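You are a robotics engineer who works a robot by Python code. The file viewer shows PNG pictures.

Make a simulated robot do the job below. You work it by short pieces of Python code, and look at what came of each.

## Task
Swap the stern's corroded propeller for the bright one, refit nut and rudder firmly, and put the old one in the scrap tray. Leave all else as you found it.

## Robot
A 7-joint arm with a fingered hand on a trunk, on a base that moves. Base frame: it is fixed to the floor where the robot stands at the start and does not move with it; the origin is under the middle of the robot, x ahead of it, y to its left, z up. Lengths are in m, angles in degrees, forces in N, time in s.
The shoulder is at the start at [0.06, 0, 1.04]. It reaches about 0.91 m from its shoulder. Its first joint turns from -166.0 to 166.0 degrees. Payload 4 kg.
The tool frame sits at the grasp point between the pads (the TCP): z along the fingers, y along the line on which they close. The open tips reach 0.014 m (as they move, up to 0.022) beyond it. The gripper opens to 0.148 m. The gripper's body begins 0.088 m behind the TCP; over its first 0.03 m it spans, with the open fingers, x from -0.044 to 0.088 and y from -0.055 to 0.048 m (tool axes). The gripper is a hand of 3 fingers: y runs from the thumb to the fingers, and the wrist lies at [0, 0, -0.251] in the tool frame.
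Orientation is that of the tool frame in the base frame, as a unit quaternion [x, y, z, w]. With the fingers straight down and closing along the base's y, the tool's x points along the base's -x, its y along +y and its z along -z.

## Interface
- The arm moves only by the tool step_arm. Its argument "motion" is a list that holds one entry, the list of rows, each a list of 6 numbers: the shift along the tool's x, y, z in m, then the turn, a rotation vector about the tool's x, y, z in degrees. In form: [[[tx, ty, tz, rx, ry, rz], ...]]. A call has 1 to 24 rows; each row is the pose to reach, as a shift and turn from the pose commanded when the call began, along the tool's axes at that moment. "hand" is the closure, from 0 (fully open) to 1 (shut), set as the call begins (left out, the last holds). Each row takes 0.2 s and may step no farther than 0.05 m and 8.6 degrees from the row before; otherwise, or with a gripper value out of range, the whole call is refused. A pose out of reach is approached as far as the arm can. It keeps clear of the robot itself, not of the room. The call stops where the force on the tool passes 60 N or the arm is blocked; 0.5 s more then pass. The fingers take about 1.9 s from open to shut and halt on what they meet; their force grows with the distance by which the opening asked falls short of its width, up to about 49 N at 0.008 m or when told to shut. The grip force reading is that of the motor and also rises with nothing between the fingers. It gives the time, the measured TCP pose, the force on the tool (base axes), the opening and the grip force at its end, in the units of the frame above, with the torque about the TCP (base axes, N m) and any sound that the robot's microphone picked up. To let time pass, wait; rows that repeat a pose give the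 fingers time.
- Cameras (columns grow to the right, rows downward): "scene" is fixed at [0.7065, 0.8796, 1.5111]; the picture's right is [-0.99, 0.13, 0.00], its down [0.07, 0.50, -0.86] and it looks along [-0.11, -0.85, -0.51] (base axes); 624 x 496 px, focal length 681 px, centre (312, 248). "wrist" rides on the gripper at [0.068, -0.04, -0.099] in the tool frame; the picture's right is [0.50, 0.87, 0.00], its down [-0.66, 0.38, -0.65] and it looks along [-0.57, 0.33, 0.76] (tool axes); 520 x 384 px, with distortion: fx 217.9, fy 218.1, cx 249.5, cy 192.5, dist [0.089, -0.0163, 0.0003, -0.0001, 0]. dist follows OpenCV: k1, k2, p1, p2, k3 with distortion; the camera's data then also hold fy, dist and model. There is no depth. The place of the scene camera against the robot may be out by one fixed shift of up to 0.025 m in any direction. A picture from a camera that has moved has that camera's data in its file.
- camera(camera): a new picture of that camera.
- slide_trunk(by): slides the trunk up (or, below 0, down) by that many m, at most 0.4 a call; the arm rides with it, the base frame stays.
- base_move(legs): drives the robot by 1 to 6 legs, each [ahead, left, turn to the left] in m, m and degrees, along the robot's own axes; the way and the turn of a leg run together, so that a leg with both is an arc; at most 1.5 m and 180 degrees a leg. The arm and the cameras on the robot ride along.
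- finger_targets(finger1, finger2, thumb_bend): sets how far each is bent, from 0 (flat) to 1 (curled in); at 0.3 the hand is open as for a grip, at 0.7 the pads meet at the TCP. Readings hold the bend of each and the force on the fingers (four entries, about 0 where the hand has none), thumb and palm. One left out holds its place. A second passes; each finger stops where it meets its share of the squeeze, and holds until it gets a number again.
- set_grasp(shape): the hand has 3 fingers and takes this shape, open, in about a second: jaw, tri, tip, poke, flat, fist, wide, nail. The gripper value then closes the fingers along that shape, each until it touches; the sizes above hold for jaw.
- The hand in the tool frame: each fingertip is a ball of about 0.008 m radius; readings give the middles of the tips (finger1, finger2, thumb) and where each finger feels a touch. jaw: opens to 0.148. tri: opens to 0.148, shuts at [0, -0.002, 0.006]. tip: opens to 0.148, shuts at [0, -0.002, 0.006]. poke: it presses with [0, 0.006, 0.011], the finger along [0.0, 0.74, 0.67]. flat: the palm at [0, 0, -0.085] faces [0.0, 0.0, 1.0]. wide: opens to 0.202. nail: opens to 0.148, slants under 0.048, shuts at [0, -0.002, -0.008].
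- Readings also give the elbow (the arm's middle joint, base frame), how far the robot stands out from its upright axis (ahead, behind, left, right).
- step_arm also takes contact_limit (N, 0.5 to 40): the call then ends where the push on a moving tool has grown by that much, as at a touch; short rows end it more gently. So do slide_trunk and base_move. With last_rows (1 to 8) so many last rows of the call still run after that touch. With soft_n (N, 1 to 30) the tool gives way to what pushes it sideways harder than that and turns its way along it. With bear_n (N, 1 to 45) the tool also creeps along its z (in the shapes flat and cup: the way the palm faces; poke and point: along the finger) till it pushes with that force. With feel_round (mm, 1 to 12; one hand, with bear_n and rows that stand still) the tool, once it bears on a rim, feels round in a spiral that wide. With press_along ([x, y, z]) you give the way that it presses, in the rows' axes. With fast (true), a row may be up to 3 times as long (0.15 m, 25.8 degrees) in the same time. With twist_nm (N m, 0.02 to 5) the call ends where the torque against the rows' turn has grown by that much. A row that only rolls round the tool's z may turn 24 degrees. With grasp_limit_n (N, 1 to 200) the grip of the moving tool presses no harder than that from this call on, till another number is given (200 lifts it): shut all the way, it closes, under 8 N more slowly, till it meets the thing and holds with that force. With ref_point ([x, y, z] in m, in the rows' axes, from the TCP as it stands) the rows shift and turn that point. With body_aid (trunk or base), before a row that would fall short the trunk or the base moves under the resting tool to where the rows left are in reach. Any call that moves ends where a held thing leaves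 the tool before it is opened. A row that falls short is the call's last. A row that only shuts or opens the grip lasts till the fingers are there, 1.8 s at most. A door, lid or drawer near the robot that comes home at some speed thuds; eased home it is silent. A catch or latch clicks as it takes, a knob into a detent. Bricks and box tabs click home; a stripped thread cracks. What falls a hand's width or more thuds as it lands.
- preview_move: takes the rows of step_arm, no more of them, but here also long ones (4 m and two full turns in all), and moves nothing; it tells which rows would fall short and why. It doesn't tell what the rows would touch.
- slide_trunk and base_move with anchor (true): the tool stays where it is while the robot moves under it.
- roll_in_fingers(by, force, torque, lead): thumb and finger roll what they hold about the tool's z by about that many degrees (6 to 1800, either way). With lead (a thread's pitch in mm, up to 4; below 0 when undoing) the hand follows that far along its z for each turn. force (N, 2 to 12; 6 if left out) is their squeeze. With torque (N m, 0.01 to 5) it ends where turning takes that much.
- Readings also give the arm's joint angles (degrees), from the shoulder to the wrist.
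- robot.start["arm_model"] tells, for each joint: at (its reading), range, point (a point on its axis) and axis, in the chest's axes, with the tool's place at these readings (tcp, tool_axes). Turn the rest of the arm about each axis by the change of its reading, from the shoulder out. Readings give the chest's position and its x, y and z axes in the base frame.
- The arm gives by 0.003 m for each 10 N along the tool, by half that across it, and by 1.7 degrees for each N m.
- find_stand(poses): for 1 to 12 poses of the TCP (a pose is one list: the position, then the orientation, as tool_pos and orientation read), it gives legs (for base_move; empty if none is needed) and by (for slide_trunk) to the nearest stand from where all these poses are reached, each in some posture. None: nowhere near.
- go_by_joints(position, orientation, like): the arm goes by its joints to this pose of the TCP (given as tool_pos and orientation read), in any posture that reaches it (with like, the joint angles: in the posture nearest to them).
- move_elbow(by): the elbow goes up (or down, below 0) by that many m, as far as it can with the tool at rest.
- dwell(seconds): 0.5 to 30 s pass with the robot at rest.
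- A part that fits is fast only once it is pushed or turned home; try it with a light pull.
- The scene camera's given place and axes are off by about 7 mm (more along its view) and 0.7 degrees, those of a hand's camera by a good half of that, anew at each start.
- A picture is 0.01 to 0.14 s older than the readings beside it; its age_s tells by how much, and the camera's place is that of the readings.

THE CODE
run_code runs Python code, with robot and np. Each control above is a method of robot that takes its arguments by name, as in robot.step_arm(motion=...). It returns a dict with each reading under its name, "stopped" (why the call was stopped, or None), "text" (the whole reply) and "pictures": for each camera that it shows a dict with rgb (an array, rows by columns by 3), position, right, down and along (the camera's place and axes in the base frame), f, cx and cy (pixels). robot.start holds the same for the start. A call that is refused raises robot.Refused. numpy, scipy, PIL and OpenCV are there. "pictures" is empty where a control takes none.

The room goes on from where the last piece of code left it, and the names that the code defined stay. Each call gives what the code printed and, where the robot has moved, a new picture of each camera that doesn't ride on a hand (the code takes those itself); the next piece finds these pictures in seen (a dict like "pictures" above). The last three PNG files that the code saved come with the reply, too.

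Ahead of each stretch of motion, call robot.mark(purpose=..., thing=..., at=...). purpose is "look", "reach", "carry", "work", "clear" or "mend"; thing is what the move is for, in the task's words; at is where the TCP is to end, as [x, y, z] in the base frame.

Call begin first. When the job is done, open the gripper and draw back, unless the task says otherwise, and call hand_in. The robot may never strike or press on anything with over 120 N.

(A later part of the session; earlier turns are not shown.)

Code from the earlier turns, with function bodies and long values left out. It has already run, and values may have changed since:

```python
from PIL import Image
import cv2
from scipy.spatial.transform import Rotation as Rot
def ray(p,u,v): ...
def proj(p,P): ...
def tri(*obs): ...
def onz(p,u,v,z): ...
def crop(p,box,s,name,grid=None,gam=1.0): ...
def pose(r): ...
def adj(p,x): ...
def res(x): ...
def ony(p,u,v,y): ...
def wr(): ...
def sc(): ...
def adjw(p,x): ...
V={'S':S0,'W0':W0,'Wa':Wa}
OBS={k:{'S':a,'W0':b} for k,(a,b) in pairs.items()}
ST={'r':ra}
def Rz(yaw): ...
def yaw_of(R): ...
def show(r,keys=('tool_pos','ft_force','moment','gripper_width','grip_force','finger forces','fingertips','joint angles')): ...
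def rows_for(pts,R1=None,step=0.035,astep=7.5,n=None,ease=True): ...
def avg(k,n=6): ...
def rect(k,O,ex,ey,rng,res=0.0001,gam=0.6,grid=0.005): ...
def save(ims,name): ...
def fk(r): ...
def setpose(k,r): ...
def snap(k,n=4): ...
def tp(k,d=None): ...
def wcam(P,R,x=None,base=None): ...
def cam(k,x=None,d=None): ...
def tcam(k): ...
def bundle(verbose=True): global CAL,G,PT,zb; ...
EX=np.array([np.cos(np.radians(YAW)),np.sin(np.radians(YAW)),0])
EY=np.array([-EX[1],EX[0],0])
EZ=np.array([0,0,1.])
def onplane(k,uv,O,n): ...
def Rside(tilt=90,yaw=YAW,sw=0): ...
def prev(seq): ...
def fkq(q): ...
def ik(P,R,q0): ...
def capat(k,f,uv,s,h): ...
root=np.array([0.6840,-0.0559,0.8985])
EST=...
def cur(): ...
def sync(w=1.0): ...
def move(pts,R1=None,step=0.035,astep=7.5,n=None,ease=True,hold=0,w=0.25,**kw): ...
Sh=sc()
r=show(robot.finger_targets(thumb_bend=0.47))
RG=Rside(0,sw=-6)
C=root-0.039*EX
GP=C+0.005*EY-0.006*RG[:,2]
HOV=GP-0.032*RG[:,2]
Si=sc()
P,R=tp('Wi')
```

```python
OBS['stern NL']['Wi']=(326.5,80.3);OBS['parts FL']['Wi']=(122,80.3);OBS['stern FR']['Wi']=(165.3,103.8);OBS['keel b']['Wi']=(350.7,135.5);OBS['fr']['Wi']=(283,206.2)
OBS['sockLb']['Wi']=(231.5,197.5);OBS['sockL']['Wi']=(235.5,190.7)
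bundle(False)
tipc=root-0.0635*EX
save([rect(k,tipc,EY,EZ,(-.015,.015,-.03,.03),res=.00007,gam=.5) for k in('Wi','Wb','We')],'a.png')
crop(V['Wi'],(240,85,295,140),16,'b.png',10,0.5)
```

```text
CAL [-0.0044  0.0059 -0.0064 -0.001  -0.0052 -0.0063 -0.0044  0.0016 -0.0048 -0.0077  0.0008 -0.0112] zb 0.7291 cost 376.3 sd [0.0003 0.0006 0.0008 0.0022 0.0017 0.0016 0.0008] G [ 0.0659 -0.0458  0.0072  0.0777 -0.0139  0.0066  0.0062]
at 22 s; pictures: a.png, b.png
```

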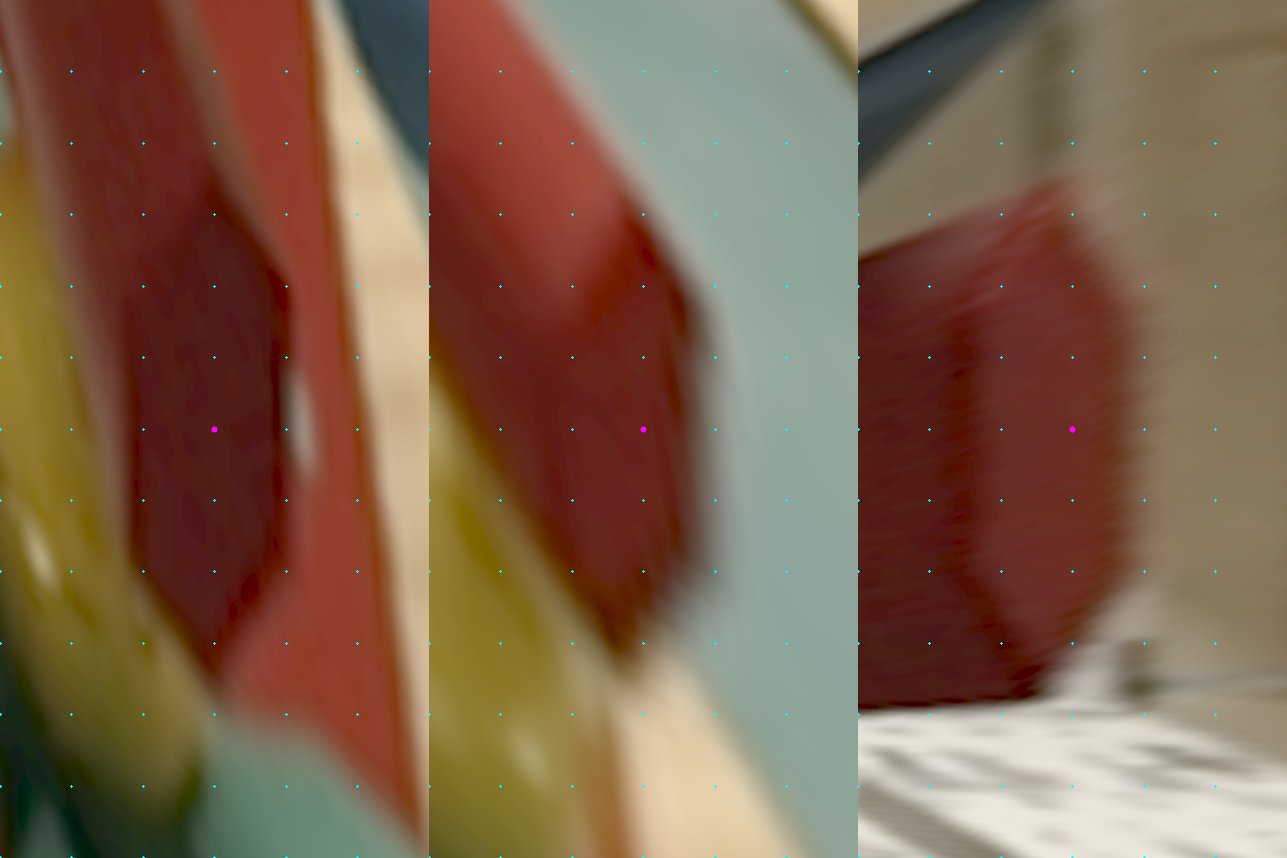

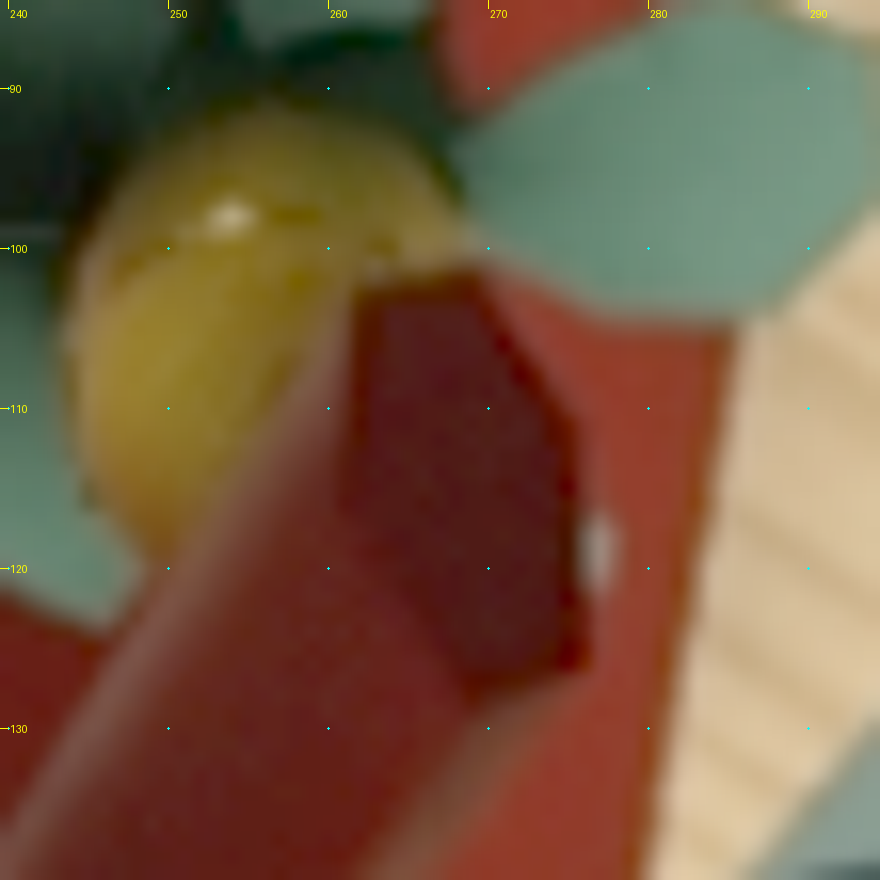

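```python
bundle(True)
```

```text
CAL [-0.0044  0.0059 -0.0064 -0.001  -0.0052 -0.0063 -0.0044  0.0016 -0.0048 -0.0077  0.0008 -0.0112] zb 0.7291 cost 376.3 sd [0.0003 0.0006 0.0008 0.0022 0.0017 0.0016 0.0008] G [ 0.0659 -0.0458  0.0072  0.0777 -0.0139  0.0066  0.0062]
{('cap', 'W0'): [0.1, 0.3, -0.1, 0.2, 0.2, -0.2, 0.1, -0.1], ('tip', 'W0'): [-1.1, -0.7, 1.1, -0.6, -0.6, -0.2], ('cap', 'Wa'): [0.1, 0.1, -0.1, -0.1, -0.0, 0.1, 0.0, 0.1], ('tip', 'Wa'): [-0.8, 0.3, 1.1, -0.1, 0.2, 0.1], ('cap', 'Wb'): [0.1, 0.1, 0.1, -0.0, 0.2, -0.1, 0.1, -0.3], ('tip', 'Wb'): [-0.9, 0.5, 0.5, 0.2, 0.3, 0.2], ('cap', 'w'): [0.7, -0.7, 0.2, 0.5, -0.3, 0.2, -2.0, -0.7], ('tip', 'w'): [0.1, 0.3, -0.1, 6.3, -0.2, 8.9]}
stern NL [0.6136 0.0259 0.7295] [0.0008 0.0008 0.0009] {'S': [-0.0, 0.5], 'W0': [-0.1, -0.2], 'Wa': [-0.1, 0.1], 'Wb': [-0.2, -0.1], 'Wi': [0.1, -0.1]}
stern FL [0.7553 0.032  0.7294] [0.001  0.0011 0.0009] {'S': [-0.0, 0.4], 'W0': [-0.3, -0.3]}
stern NR [ 0.6225 -0.1459  0.7294] [0.0008 0.0009 0.0009] {'S': [-0.1, 0.2], 'W0': [0.4, 0.1], 'Wa': [-0.0, -0.1], 'Wb': [-0.3, -0.2]}
parts NL [ 0.5765 -0.2047  0.7288] [0.0009 0.001  0.0009] {'S': [0.0, -0.4], 'W0': [-0.2, 0.1], 'Wb': [0.2, 0.0]}
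parts FL [ 0.7675 -0.1959  0.7282] [0.0011 0.001  0.001 ] {'S': [0.8, -1.3], 'W0': [-0.2, 0.1], 'Wb': [0.1, 0.2], 'Wi': [0.0, 0.4]}
keel a [0.5663 0.1111 0.7293] [0.0008 0.0009 0.0009] {'S': [0.0, 0.3], 'W0': [-0.1, -0.2], 'Wa': [-0.2, -0.0], 'Wb': [0.1, -0.0]}
keel b [0.6486 0.1153 0.7294] [0.0008 0.0009 0.0009] {'S': [-0.2, 0.4], 'W0': [-0.1, -0.2], 'Wa': [-0.4, 0.0], 'Wb': [0.7, -0.2], 'Wi': [-0.2, -0.1]}
fr [0.7335 0.1393 0.7281] [0.001  0.0011 0.001 ] {'S': [-0.4, -0.9], 'W0': [-0.3, 0.5], 'Wa': [-0.2, 0.8], 'Wb': [0.2, 1.0], 'Wi': [36.5, -30.7]}
parts FR [ 0.7739 -0.3267  0.7291] [0.0014 0.0015 0.0009] {'Wa': [0.0, 0.0]}
transomL [0.7135 0.0048 0.9236] [0.0008 0.0007 0.0008] {'S': [0.7, 0.5], 'Wa': [0.0, -0.1], 'Wb': [-0.5, 0.6]}
sockL [ 0.6848 -0.046   0.911 ] [0.0007 0.0005 0.0008] {'S': [-0.4, -0.3], 'Wa': [0.2, -0.2], 'Wb': [0.1, -0.2], 'Wi': [-0.0, 0.1]}
rudroot [ 0.6836 -0.0554  0.9182] [0.0007 0.0006 0.0007] {'S': [0.1, -0.5], 'Wa': [-0.8, -0.2], 'Wb': [0.3, 1.3], 'Wc': [-0.7, -0.6]}
rail2 [ 0.633 -0.213  0.73 ] [0.0011 0.001  0.0018] {'W0': [-0.1, 0.2], 'Wa': [0.5, -0.2], 'Wb': [-0.4, 0.0]}
sockR [ 0.686  -0.0659  0.9108] [0.0012 0.0007 0.0013] {'Wa': [0.1, -0.2], 'Wb': [-0.1, 0.2]}
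sockRb [ 0.696  -0.0654  0.9106] [0.0013 0.0007 0.0014] {'Wa': [0.2, -0.2], 'Wb': [-0.2, 0.2]}
sockLb [ 0.6943 -0.0446  0.9108] [0.0013 0.0007 0.0013] {'Wa': [0.2, -0.1], 'Wb': [0.1, 0.1], 'Wi': [-0.2, -0.0]}
newhole [ 0.6825 -0.2587  0.7472] [0.0015 0.0013 0.0027] {'Wa': [0.1, -0.1], 'Wb': [-0.1, 0.1]}
nuttip [ 0.6386 -0.058   0.8743] [0.0006 0.0007 0.0005] {'S': [0.0, -0.2], 'Wb': [0.2, 0.1], 'Wc': [-0.1, -0.6], 'We': [-0.0, 0.4]}
stern FR [ 0.7636 -0.1393  0.7294] [0.001  0.0009 0.0009] {'Wb': [-0.3, -0.1], 'S': [0.1, 0.5], 'Wi': [0.0, -0.0]}
rudtipT [ 0.6211 -0.0585  0.9166] [0.0006 0.0009 0.0006] {'S': [-0.2, -0.2], 'Wc': [-0.0, 0.3], 'Wa': [-1.2, 0.9], 'We': [0.0, -1.0]}
rudtipB [ 0.6207 -0.0606  0.8796] [0.0006 0.0007 0.0005] {'Wb': [-0.4, -0.9], 'Wc': [-0.1, -0.0], 'Wa': [1.1, 0.0], 'We': [0.2, 0.2]}
transomR [ 0.7209 -0.112   0.9238] [0.0008 0.0007 0.0006] {'Wb': [1.0, -0.4], 'Wc': [0.1, 0.4], 'S': [-0.4, -0.2]}
deckR [ 0.7545 -0.11    0.9236] [0.001  0.0007 0.0007] {'Wb': [0.3, -0.8], 'Wc': [0.8, 0.4], 'S': [-0.8, 0.7]}
at 22 s; pictures: none, as the robot has not moved
```

```python
del OBS['fr']['Wi'];bundle(False)
robot.mark(purpose='reach',thing='rudder',at=GP.tolist())
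move(GP,RG,step=0.009,contact_limit=5,grasp_limit_n=30)
snap('Wj');print(V['Wj']['P'])
if not ST['r']['stopped']:
    r=show(robot.finger_targets(finger1=0.665,finger2=0.665,thumb_bend=0.72));print(r['bend'])
snap('Wk');crop(V['Wk'],(130,60,370,260),5,'a.png',20,0.6)
Sk=sc();crop(Sk,(200,200,320,330),8,'b.png',10,0.7)
print(V['Wk']['P'])
```

```text
CAL [-0.0053  0.0058 -0.0071 -0.0014 -0.0052 -0.0055 -0.0043  0.0015 -0.0048 -0.0081  0.0004 -0.011 ] zb 0.7292 cost 82.4 sd [0.0003 0.0006 0.0008 0.0022 0.0017 0.0016 0.0008] G [ 0.0659 -0.0458  0.0072  0.0777 -0.0139  0.0067  0.0062]
t 23.5 stopped: None yaw 2.65 z-axis [ 0.1077  0.0085 -0.9941]
  tool_pos [0.6436, -0.0516, 0.9056]; ft_force [0.8, 0.2, -0.3]; moment [0.01, 0.03, 0.01]; gripper_width 0.0305; grip_force 0.0; finger forces [0.0, 0.0, 0.0, 0.1, 0.1, 0.0]; fingertips [[0.0201, 0.0114, 0.0054], [-0.0199, 0.012, 0.0054], [0.0, -0.0231, 0.0062]]; joint angles [0.7, 11.3, 11.2, 124.6, -4.6, 38.2, -79.1]
  >> joints allow a turn about the tool's z of: [310.0, -100.0]
  meas-target mm [-0.6  1.2 -1.9]
[ 0.64371723 -0.05188911  0.90653815]
t 24.7 stopped: None yaw 2.86 z-axis [ 0.1078  0.0027 -0.9942]
  tool_pos [0.645, -0.0571, 0.9083]; ft_force [-0.6, -12.8, 1.3]; moment [-0.11, 0.02, -0.05]; gripper_width 0.011; grip_force 25.2; finger forces [9.6, 9.0, 0.0, 0.0, 31.6, 0.0]; fingertips [[0.0134, 0.0101, 0.0055], [-0.0145, 0.0098, 0.0073], [-0.0001, -0.0112, 0.0082]]; joint angles [1.0, 11.2, 11.0, 124.6, -5.1, 38.4, -79.5]
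  >> mean force: [-0.14, -7.91, 1.88]
  >> touch: [[0.0138, 0.005, 0.0062], [-0.0136, 0.0056, 0.0077], [-0.0002, -0.0067, 0.0088]]
[0.65, 0.65, 0.7]
[ 0.64402209 -0.05724079  0.90786907]
at 25 s; pictures: scene, a.png, b.png
```

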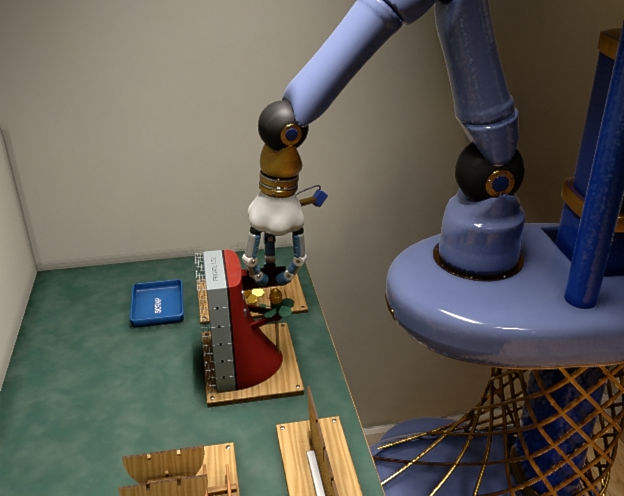

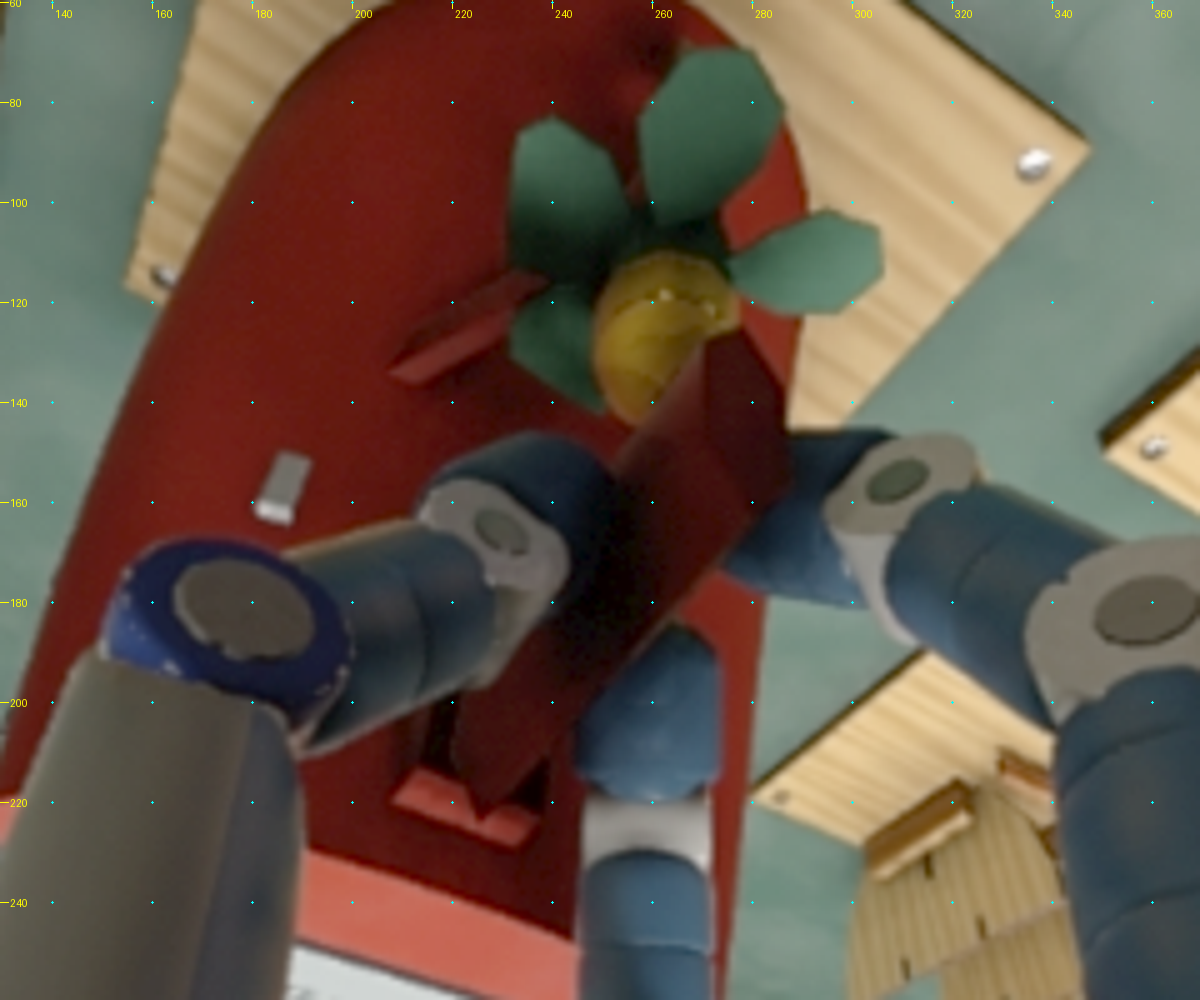

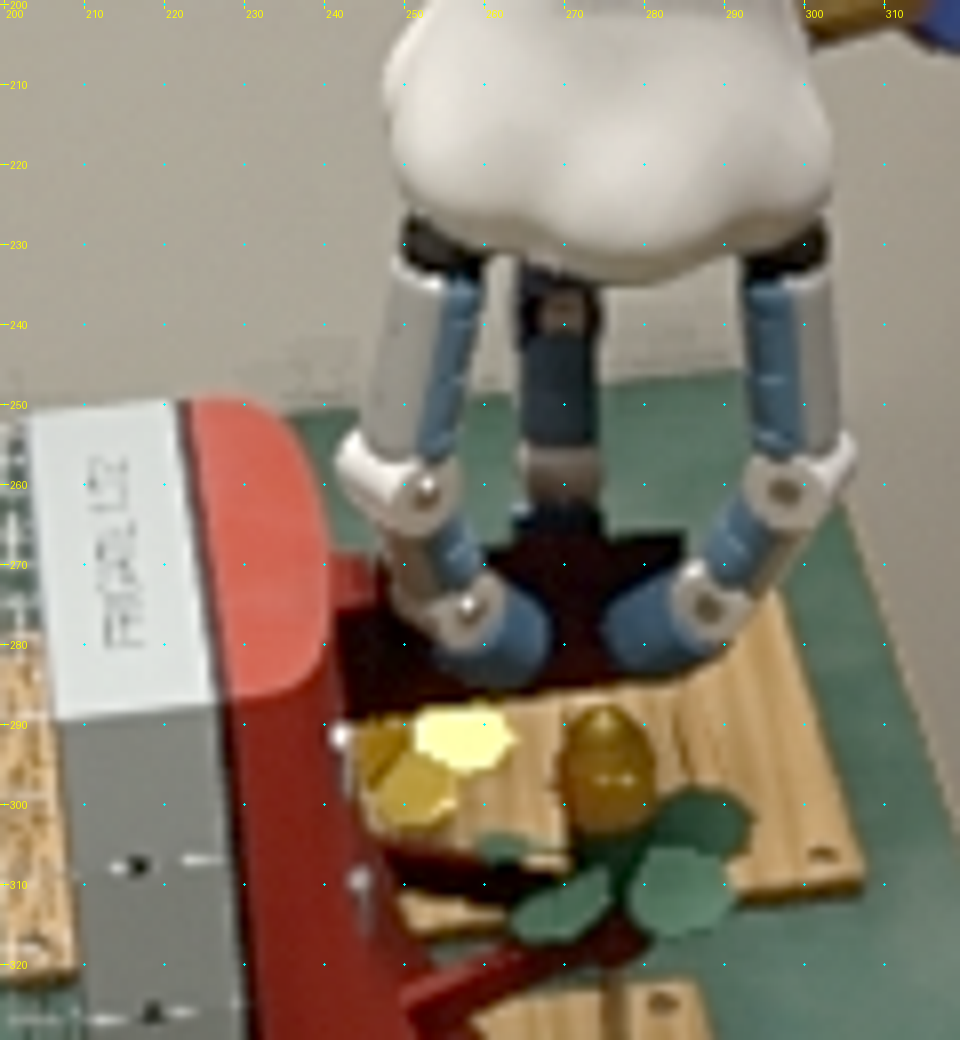

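```python
robot.mark(purpose='work',thing='rudder',at=(GP-0.005*EY-0.03*EX).tolist())
move(EST['P']-0.005*EY+0.0005*EZ,n=2,hold=2,w=0)
snap('Wl');print(V['Wl']['P'],EST['P'])
crop(V['Wl'],(130,60,370,260),5,'a.png',20,0.6)
```

```text
t 25.9 stopped: None yaw 2.98 z-axis [ 0.1058  0.0048 -0.9944]
  tool_pos [0.6449, -0.0567, 0.9084]; ft_force [-1.6, 1.6, 0.4]; moment [0.0, -0.01, 0.0]; gripper_width 0.0112; grip_force 20.9; finger forces [11.1, 10.6, 0.1, 0.1, 20.1, 0.0]; fingertips [[0.0143, 0.0098, 0.0065], [-0.0132, 0.0102, 0.0061], [0.0002, -0.0113, 0.0066]]; joint angles [1.4, 11.2, 11.1, 124.6, -4.5, 38.5, -80.4]
  >> mean force: [-0.4, -3.77, -0.31]
  >> touch: [[0.0135, 0.0048, 0.0071], [-0.0144, 0.0053, 0.0052], [-0.0002, -0.0068, 0.0072]]
  >> joints allow a turn about the tool's z of: [310.0, -140.0]
  meas-target mm [0.6 0.8 0.9]
[ 0.64431735 -0.05686034  0.90844382] [ 0.64427382 -0.05749949  0.90750035]
at 26 s; pictures: scene, a.png
```

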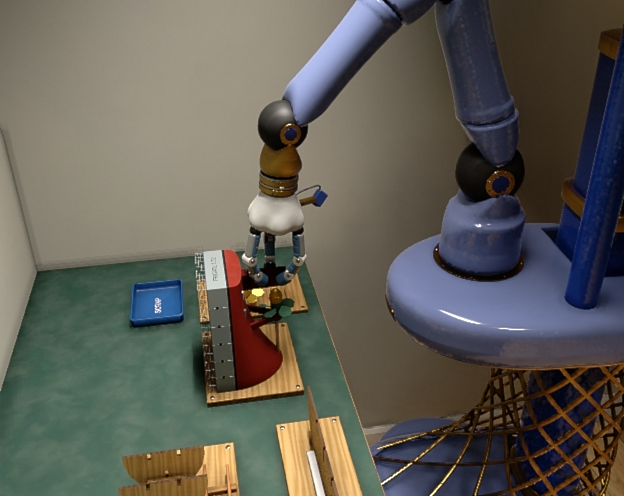

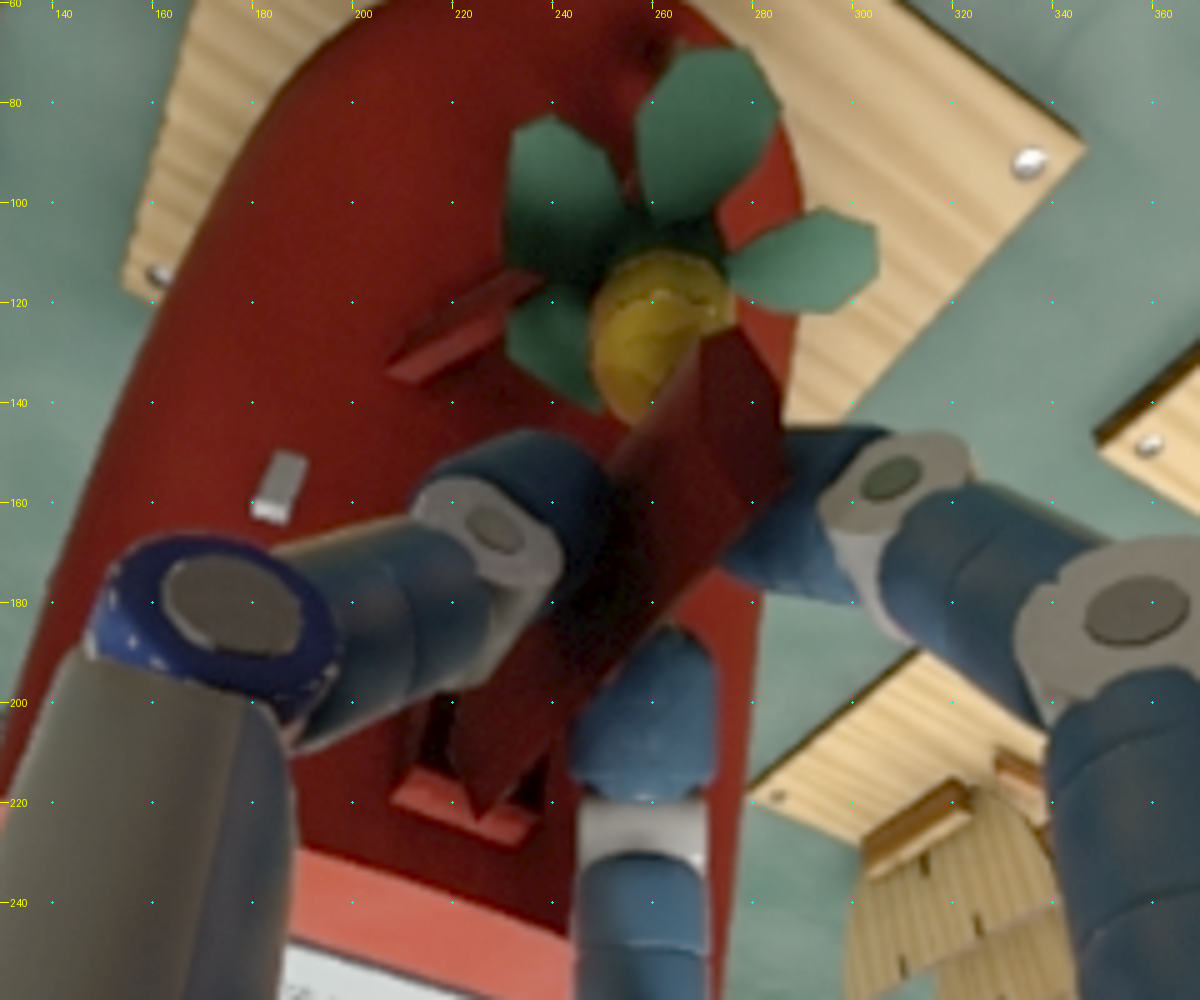

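```python
EST['P']=EST['P']+np.array([0,0.0003,0.0005]);HOME=(EST['P'].copy(),EST['R'].copy())
robot.mark(purpose='work',thing='rudder',at=(HOME[0]-0.028*EX).tolist())
move(HOME[0]-0.028*EX,step=0.005,ease=False,contact_limit=18,w=0)
snap('Wm');print(V['Wm']['P'],EST['P'])
crop(V['Wm'],(130,60,370,260),5,'a.png',20,0.5)
Sm=sc();crop(Sm,(210,220,330,330),8,'b.png',10,0.6)
```

```text
t 27.5 stopped: None yaw 2.86 z-axis [ 0.1078  0.0027 -0.9942]
  tool_pos [0.6171, -0.0596, 0.9066]; ft_force [0.9, -0.8, -0.6]; moment [0.0, 0.0, 0.0]; gripper_width 0.0106; grip_force 20.2; finger forces [10.7, 9.9, 0.0, 0.1, 20.5, 0.0]; fingertips [[0.0143, 0.0065, 0.0075], [-0.014, 0.0073, 0.0062], [-0.0004, -0.0151, 0.0078]]; joint angles [1.7, 7.3, 11.4, 130.0, -3.6, 36.8, -80.8]
  >> touch: [[0.0145, 0.0016, 0.007], [-0.0139, 0.0027, 0.0072], [0.0005, -0.0104, 0.0073]]
  >> joints allow a turn about the tool's z of: [260.0, -100.0]
  >> heard: pop
  meas-target mm [ 0.8 -1.1 -1.4]
[ 0.61693095 -0.0597152   0.90670372] [ 0.61630607 -0.05854288  0.90800035]
at 28 s; pictures: scene, a.png, b.png
```

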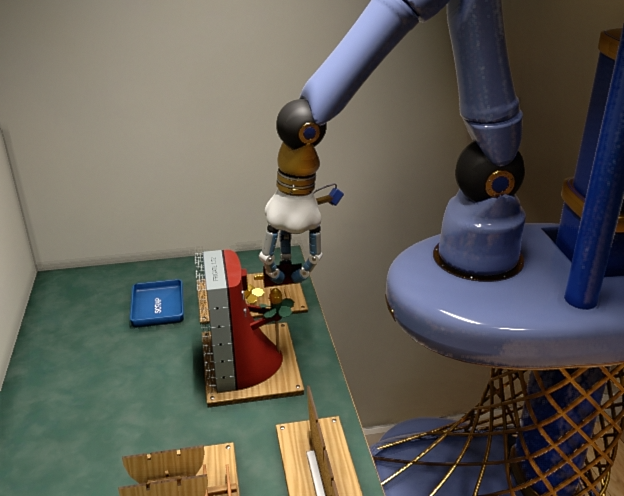

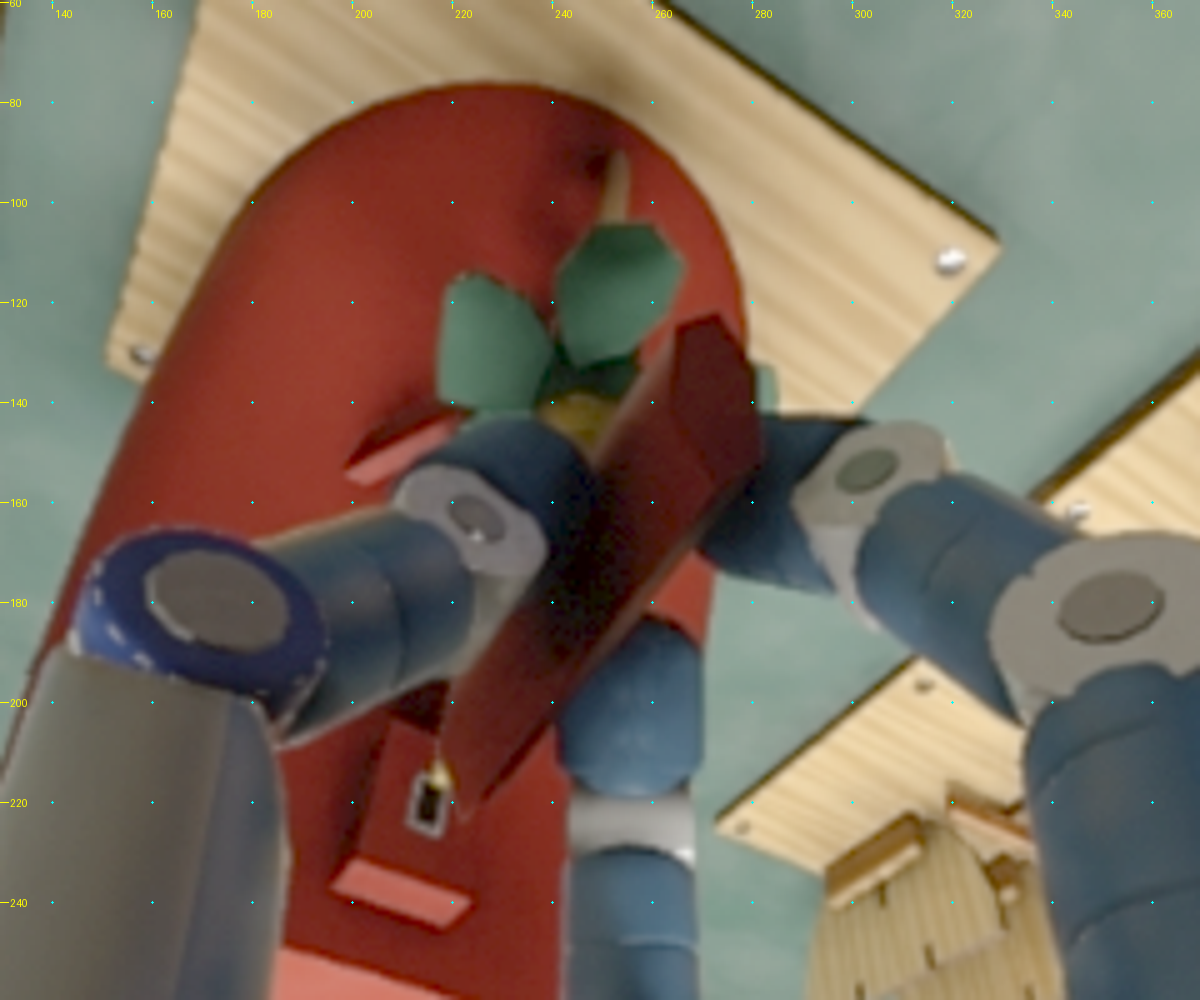

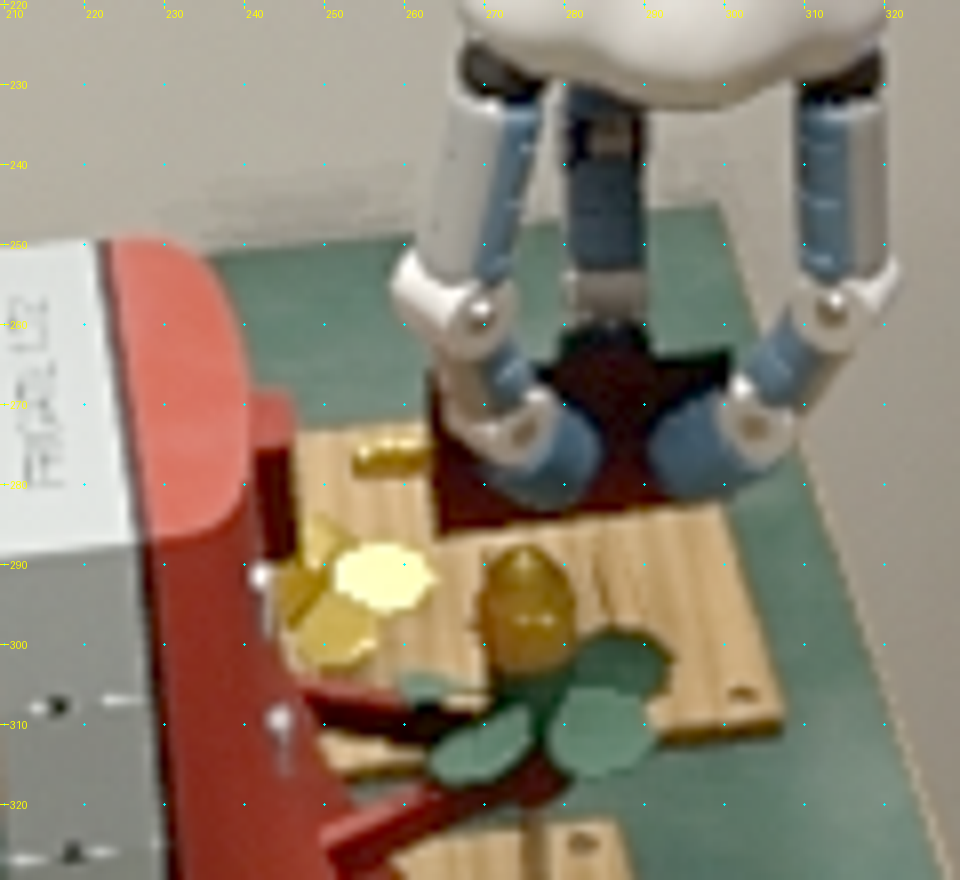

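```python
OBS['stern NL']['Wm']=(319.8,111.8);OBS['stern FR']['Wm']=(158.3,130.3);OBS['fr']['Wm']=(314.3,196.3)
OBS['sockL']['Wm']=(224,239.7);OBS['sockR']['Wm']=(199.8,230.3);OBS['sockLb']['Wm']=(219,245.3);OBS['sockRb']['Wm']=(195.5,236.8)
bundle(False)
for k in('sockL','sockR','sockLb','sockRb'):print(k,PT[k].round(4))
SO=(PT['sockL']+PT['sockR'])/2;SO[2]=0.8985;print(SO)
save([rect('Wm',SO,EY,EZ,(-.015,.015,-.02,.02),res=.00005,gam=.6,grid=.002)],'a.png')
crop(V['Wm'],(190,185,245,250),14,'b.png',10,0.5)
V['Sm']=Sm
save([rect('Sm',root-0.0045*EY,EX,EZ,(-.10,.02,-.03,.03),res=.0001,gam=.6)],'c.png')
```

```text
CAL [-0.0051  0.0061 -0.0066 -0.0011 -0.005  -0.0056 -0.0043  0.0015 -0.0051 -0.0081  0.0007 -0.0108] zb 0.729 cost 86.9 sd [0.0003 0.0006 0.0007 0.0022 0.0017 0.0015 0.0008] G [ 0.066  -0.0459  0.0073  0.0778 -0.0141  0.0068  0.0061]
sockL [ 0.6847 -0.0458  0.911 ]
sockR [ 0.6865 -0.066   0.9098]
sockLb [ 0.6939 -0.0449  0.9114]
sockRb [ 0.696  -0.0655  0.9105]
[ 0.68562332 -0.0559041   0.8985    ]
at 28 s; pictures: a.png, b.png, c.png
```

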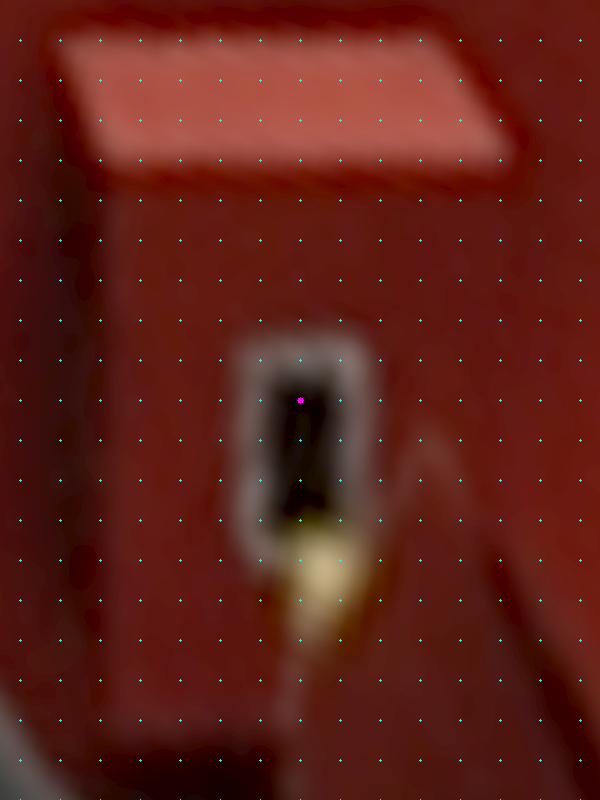

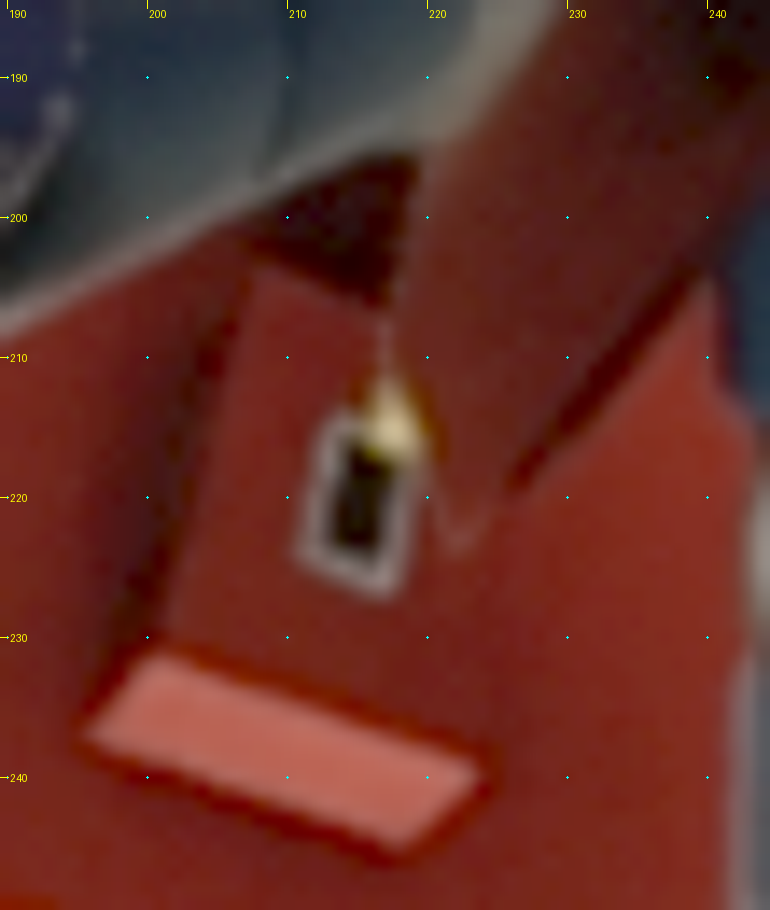

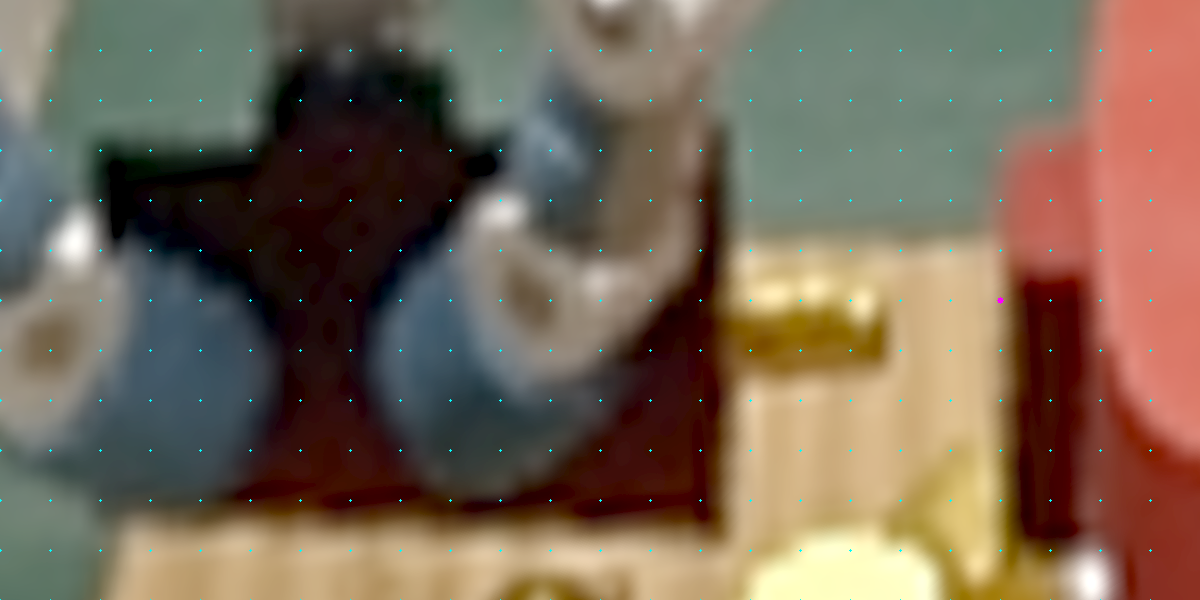

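```python
# rudder model: x along the stock (0 at the root, + toward the tenon), y thickness, z chord
def hexs(s,c): return np.array([[s,0,c],[s,.0055,.0095],[s,.0055,-.0095],[s,0,-c],[s,-.0055,-.0095],[s,-.0055,.0095]])
RT=hexs(-.063,.0183);RR=hexs(0,.0203)
TEN=np.array([[x,y,z] for x in(0,.016) for y,z in((.0015,.004),(.0015,-.004),(-.0015,-.004),(-.0015,.004))])
def rud_edges():
    E=[(RT[i],RT[(i+1)%6]) for i in range(6)]+[(RR[i],RR[(i+1)%6]) for i in range(6)]+[(RT[i],RR[i]) for i in range(6)]
    E+=[(TEN[i],TEN[i+4]) for i in range(4)]+[(TEN[4+i],TEN[4+(i+1)%4]) for i in range(4)]
    return E
def overlay(c,segs,box,s,name,gam=.55,col=(255,255,0)):
    im=np.array(crop(c,box,s,name,None,gam))
    for a,b in segs:
        uv=(proj(c,np.linspace(a,b,8))+.5-box[:2])*s
        cv2.polylines(im,[np.round(uv*16).astype(np.int32)],False,col,1,cv2.LINE_AA,4)
    Image.fromarray(im).save(name);return im
def rsegs(O,Rm): return [(O+Rm@a,O+Rm@b) for a,b in rud_edges()]
RM0=np.c_[EX,EY,EZ];RO0=np.array([0.6838,-0.0559,0.898])
P,R=tp('Wl');IH=(R.T@(RO0-P),R.T@RM0);print(IH)
overlay(cam('Wl'),rsegs(RO0,RM0),(200,110,310,240),8,'a.png')
IH2=(IH[0]+[0,-0.0035,0.0005],IH[1])
overlay(tcam('Wm'),rsegs(*IH2),(200,110,310,240),8,'b.png')
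save([rect('Wb',[.616,-.24,.735],EX,EY,(-.03,.03,-.04,.04),res=.0001,gam=.9,grid=.005)],'c.png')
```

```text
(array([-0.03815391, -0.00102143,  0.01456405]), array([[-0.99438231, -0.00258739, -0.10581651],
       [-0.00248302,  0.99999629, -0.00111813],
       [ 0.10581901, -0.0008491 , -0.99438504]]))
at 28 s; pictures: a.png, b.png, c.png
```

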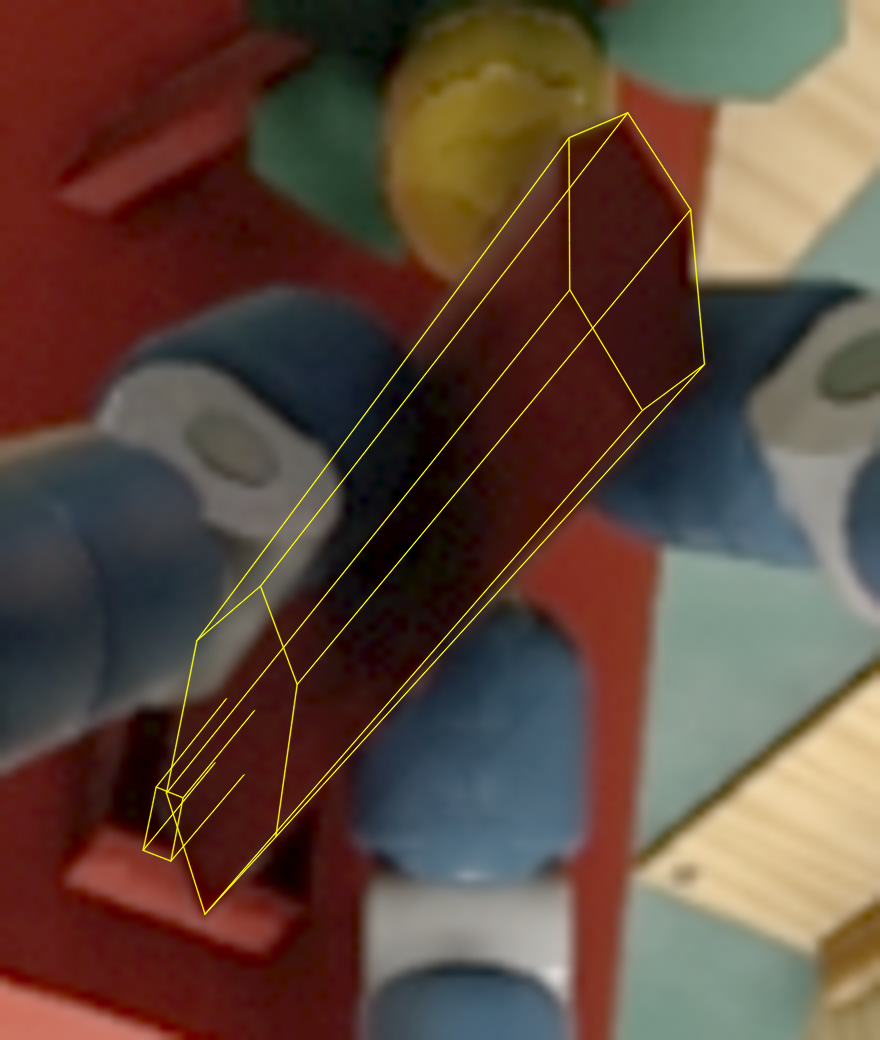

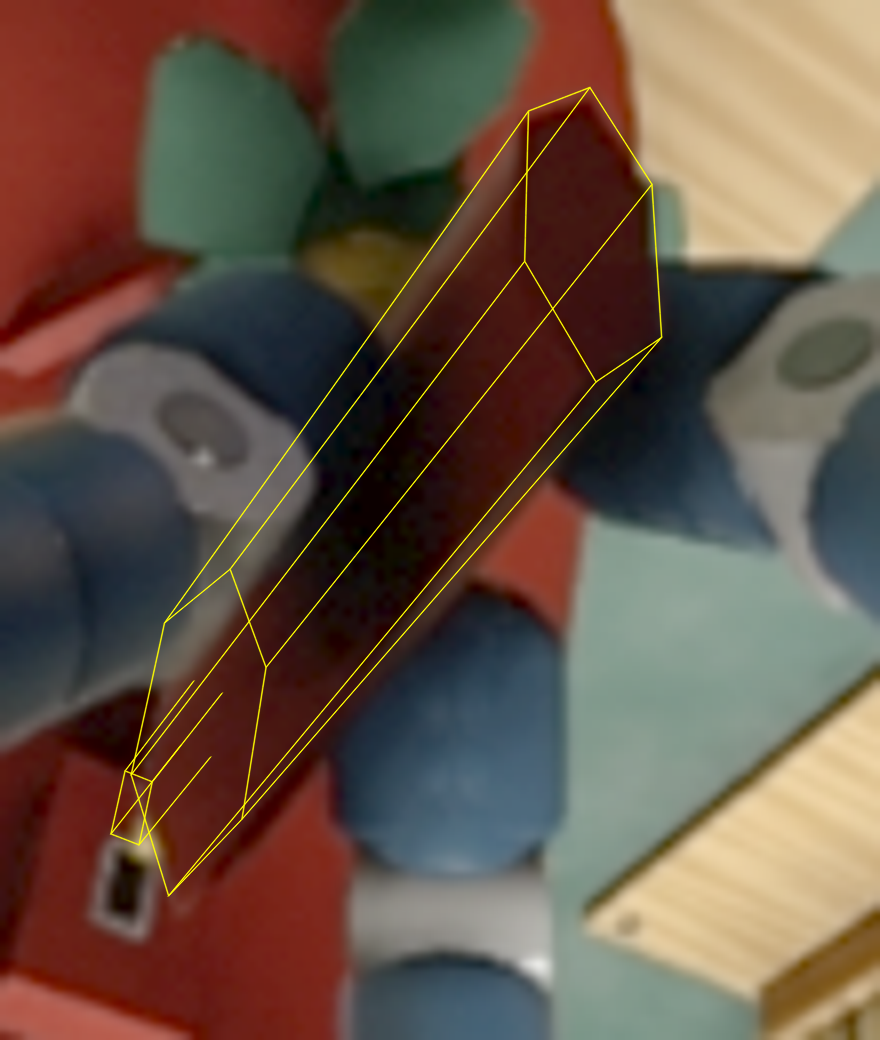

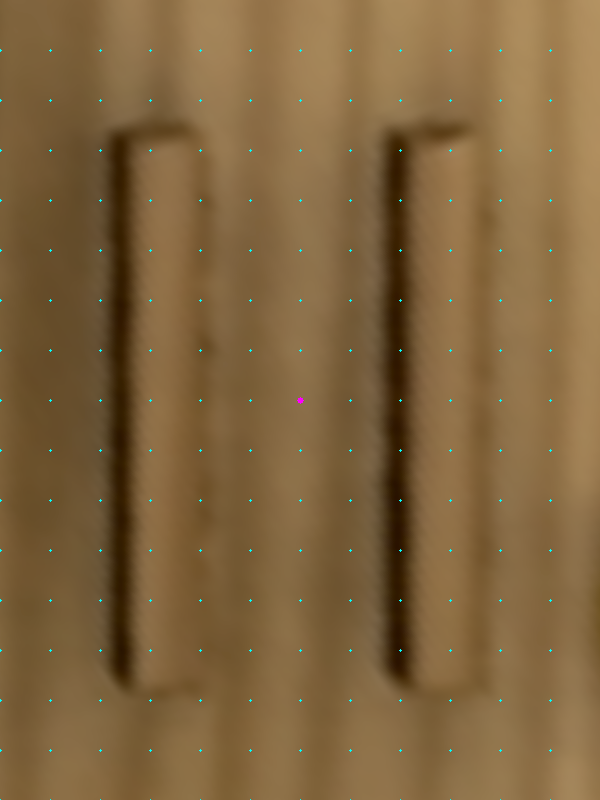

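```python
B=np.array([.616,-.24,.7285])-0.001*EY
def parkpose(theta,d,z=0.7285):
    Rm=np.c_[-EY,EX,EZ]@Rot.from_euler('x',theta,degrees=True).as_matrix()@Rot.from_euler('y',-1.8,degrees=True).as_matrix()
    foot=B+(-0.010+d)*EX-0.030*EY;foot[2]=z
    return foot-Rm@np.array([0,0,-.0203]),Rm
def toolfor(O,Rm,ih):
    R=Rm@ih[1].T;return O-R@ih[0],R
IH2=(IH[0]+[0,-0.0025,0.0005],Rot.from_euler('z',-1.0,degrees=True).as_matrix()@IH[1])
O,Rm=parkpose(8,0.007);print(Rm.round(3),O+Rm@RT[3],O+Rm@RR[3])
PP,RP=toolfor(O,Rm,IH2);print(PP,RP.round(3))
robot.mark(purpose='carry',thing='rudder',at=PP.tolist())
P=EST['P']
prev([(P+[-.008,-.02,.012],EST['R']),([.60,-.14,.89],Rot.from_euler('z',-45,degrees=True).as_matrix()@RG),(PP+[0,0,.02],RP),(PP,RP)])
move([P+[-.010,-.022,.010],[.602,-.14,.895],[.606,-.215,.83],PP+[0,0,.02]],RP,step=0.03)
snap('Wn');crop(V['Wn'],(130,30,370,260),5,'a.png',20,0.6)
overlay(tcam('Wn'),rsegs(*IH2),(200,110,310,240),8,'b.png')
```

```text
[[ 0.044  0.989 -0.14 ]
 [-0.999  0.048  0.025]
 [ 0.031  0.139  0.99 ]] [ 0.61146383 -0.20814922  0.72851994] [ 0.61449078 -0.27110823  0.7285    ]
[ 0.61243812 -0.23072113  0.75876807] [[-0.014  0.99   0.143]
 [ 0.991  0.033 -0.13 ]
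 [-0.134  0.14  -0.981]]
every row is in reach
fingertips at the last pose, as now bent (base frame): [[0.621, -0.219, 0.751], [0.623, -0.246, 0.756], [0.6, -0.233, 0.749]]
t 31.1 stopped: None yaw -88.22 z-axis [ 0.145  -0.1308 -0.9808]
  tool_pos [0.6142, -0.2319, 0.779]; ft_force [0.0, -0.3, -0.3]; moment [0.01, -0.02, -0.01]; gripper_width 0.0106; grip_force 20.4; finger forces [10.8, 9.9, 0.0, 0.0, 20.7, 0.1]; fingertips [[0.0128, 0.0071, 0.0077], [-0.0126, 0.0073, 0.0058], [-0.0004, -0.0151, 0.0078]]; joint angles [4.6, 27.8, -12.0, 134.9, 3.3, 7.7, -19.5]
  >> touch: [[0.0119, 0.0019, 0.0073], [-0.0141, 0.0016, 0.0068], [-0.0008, -0.0093, 0.0077]]
  >> joints allow a turn about the tool's z of: [260.0, -220.0]
  meas-target mm [ 1.8 -1.2  0.2]
at 31 s; pictures: scene, a.png, b.png
```

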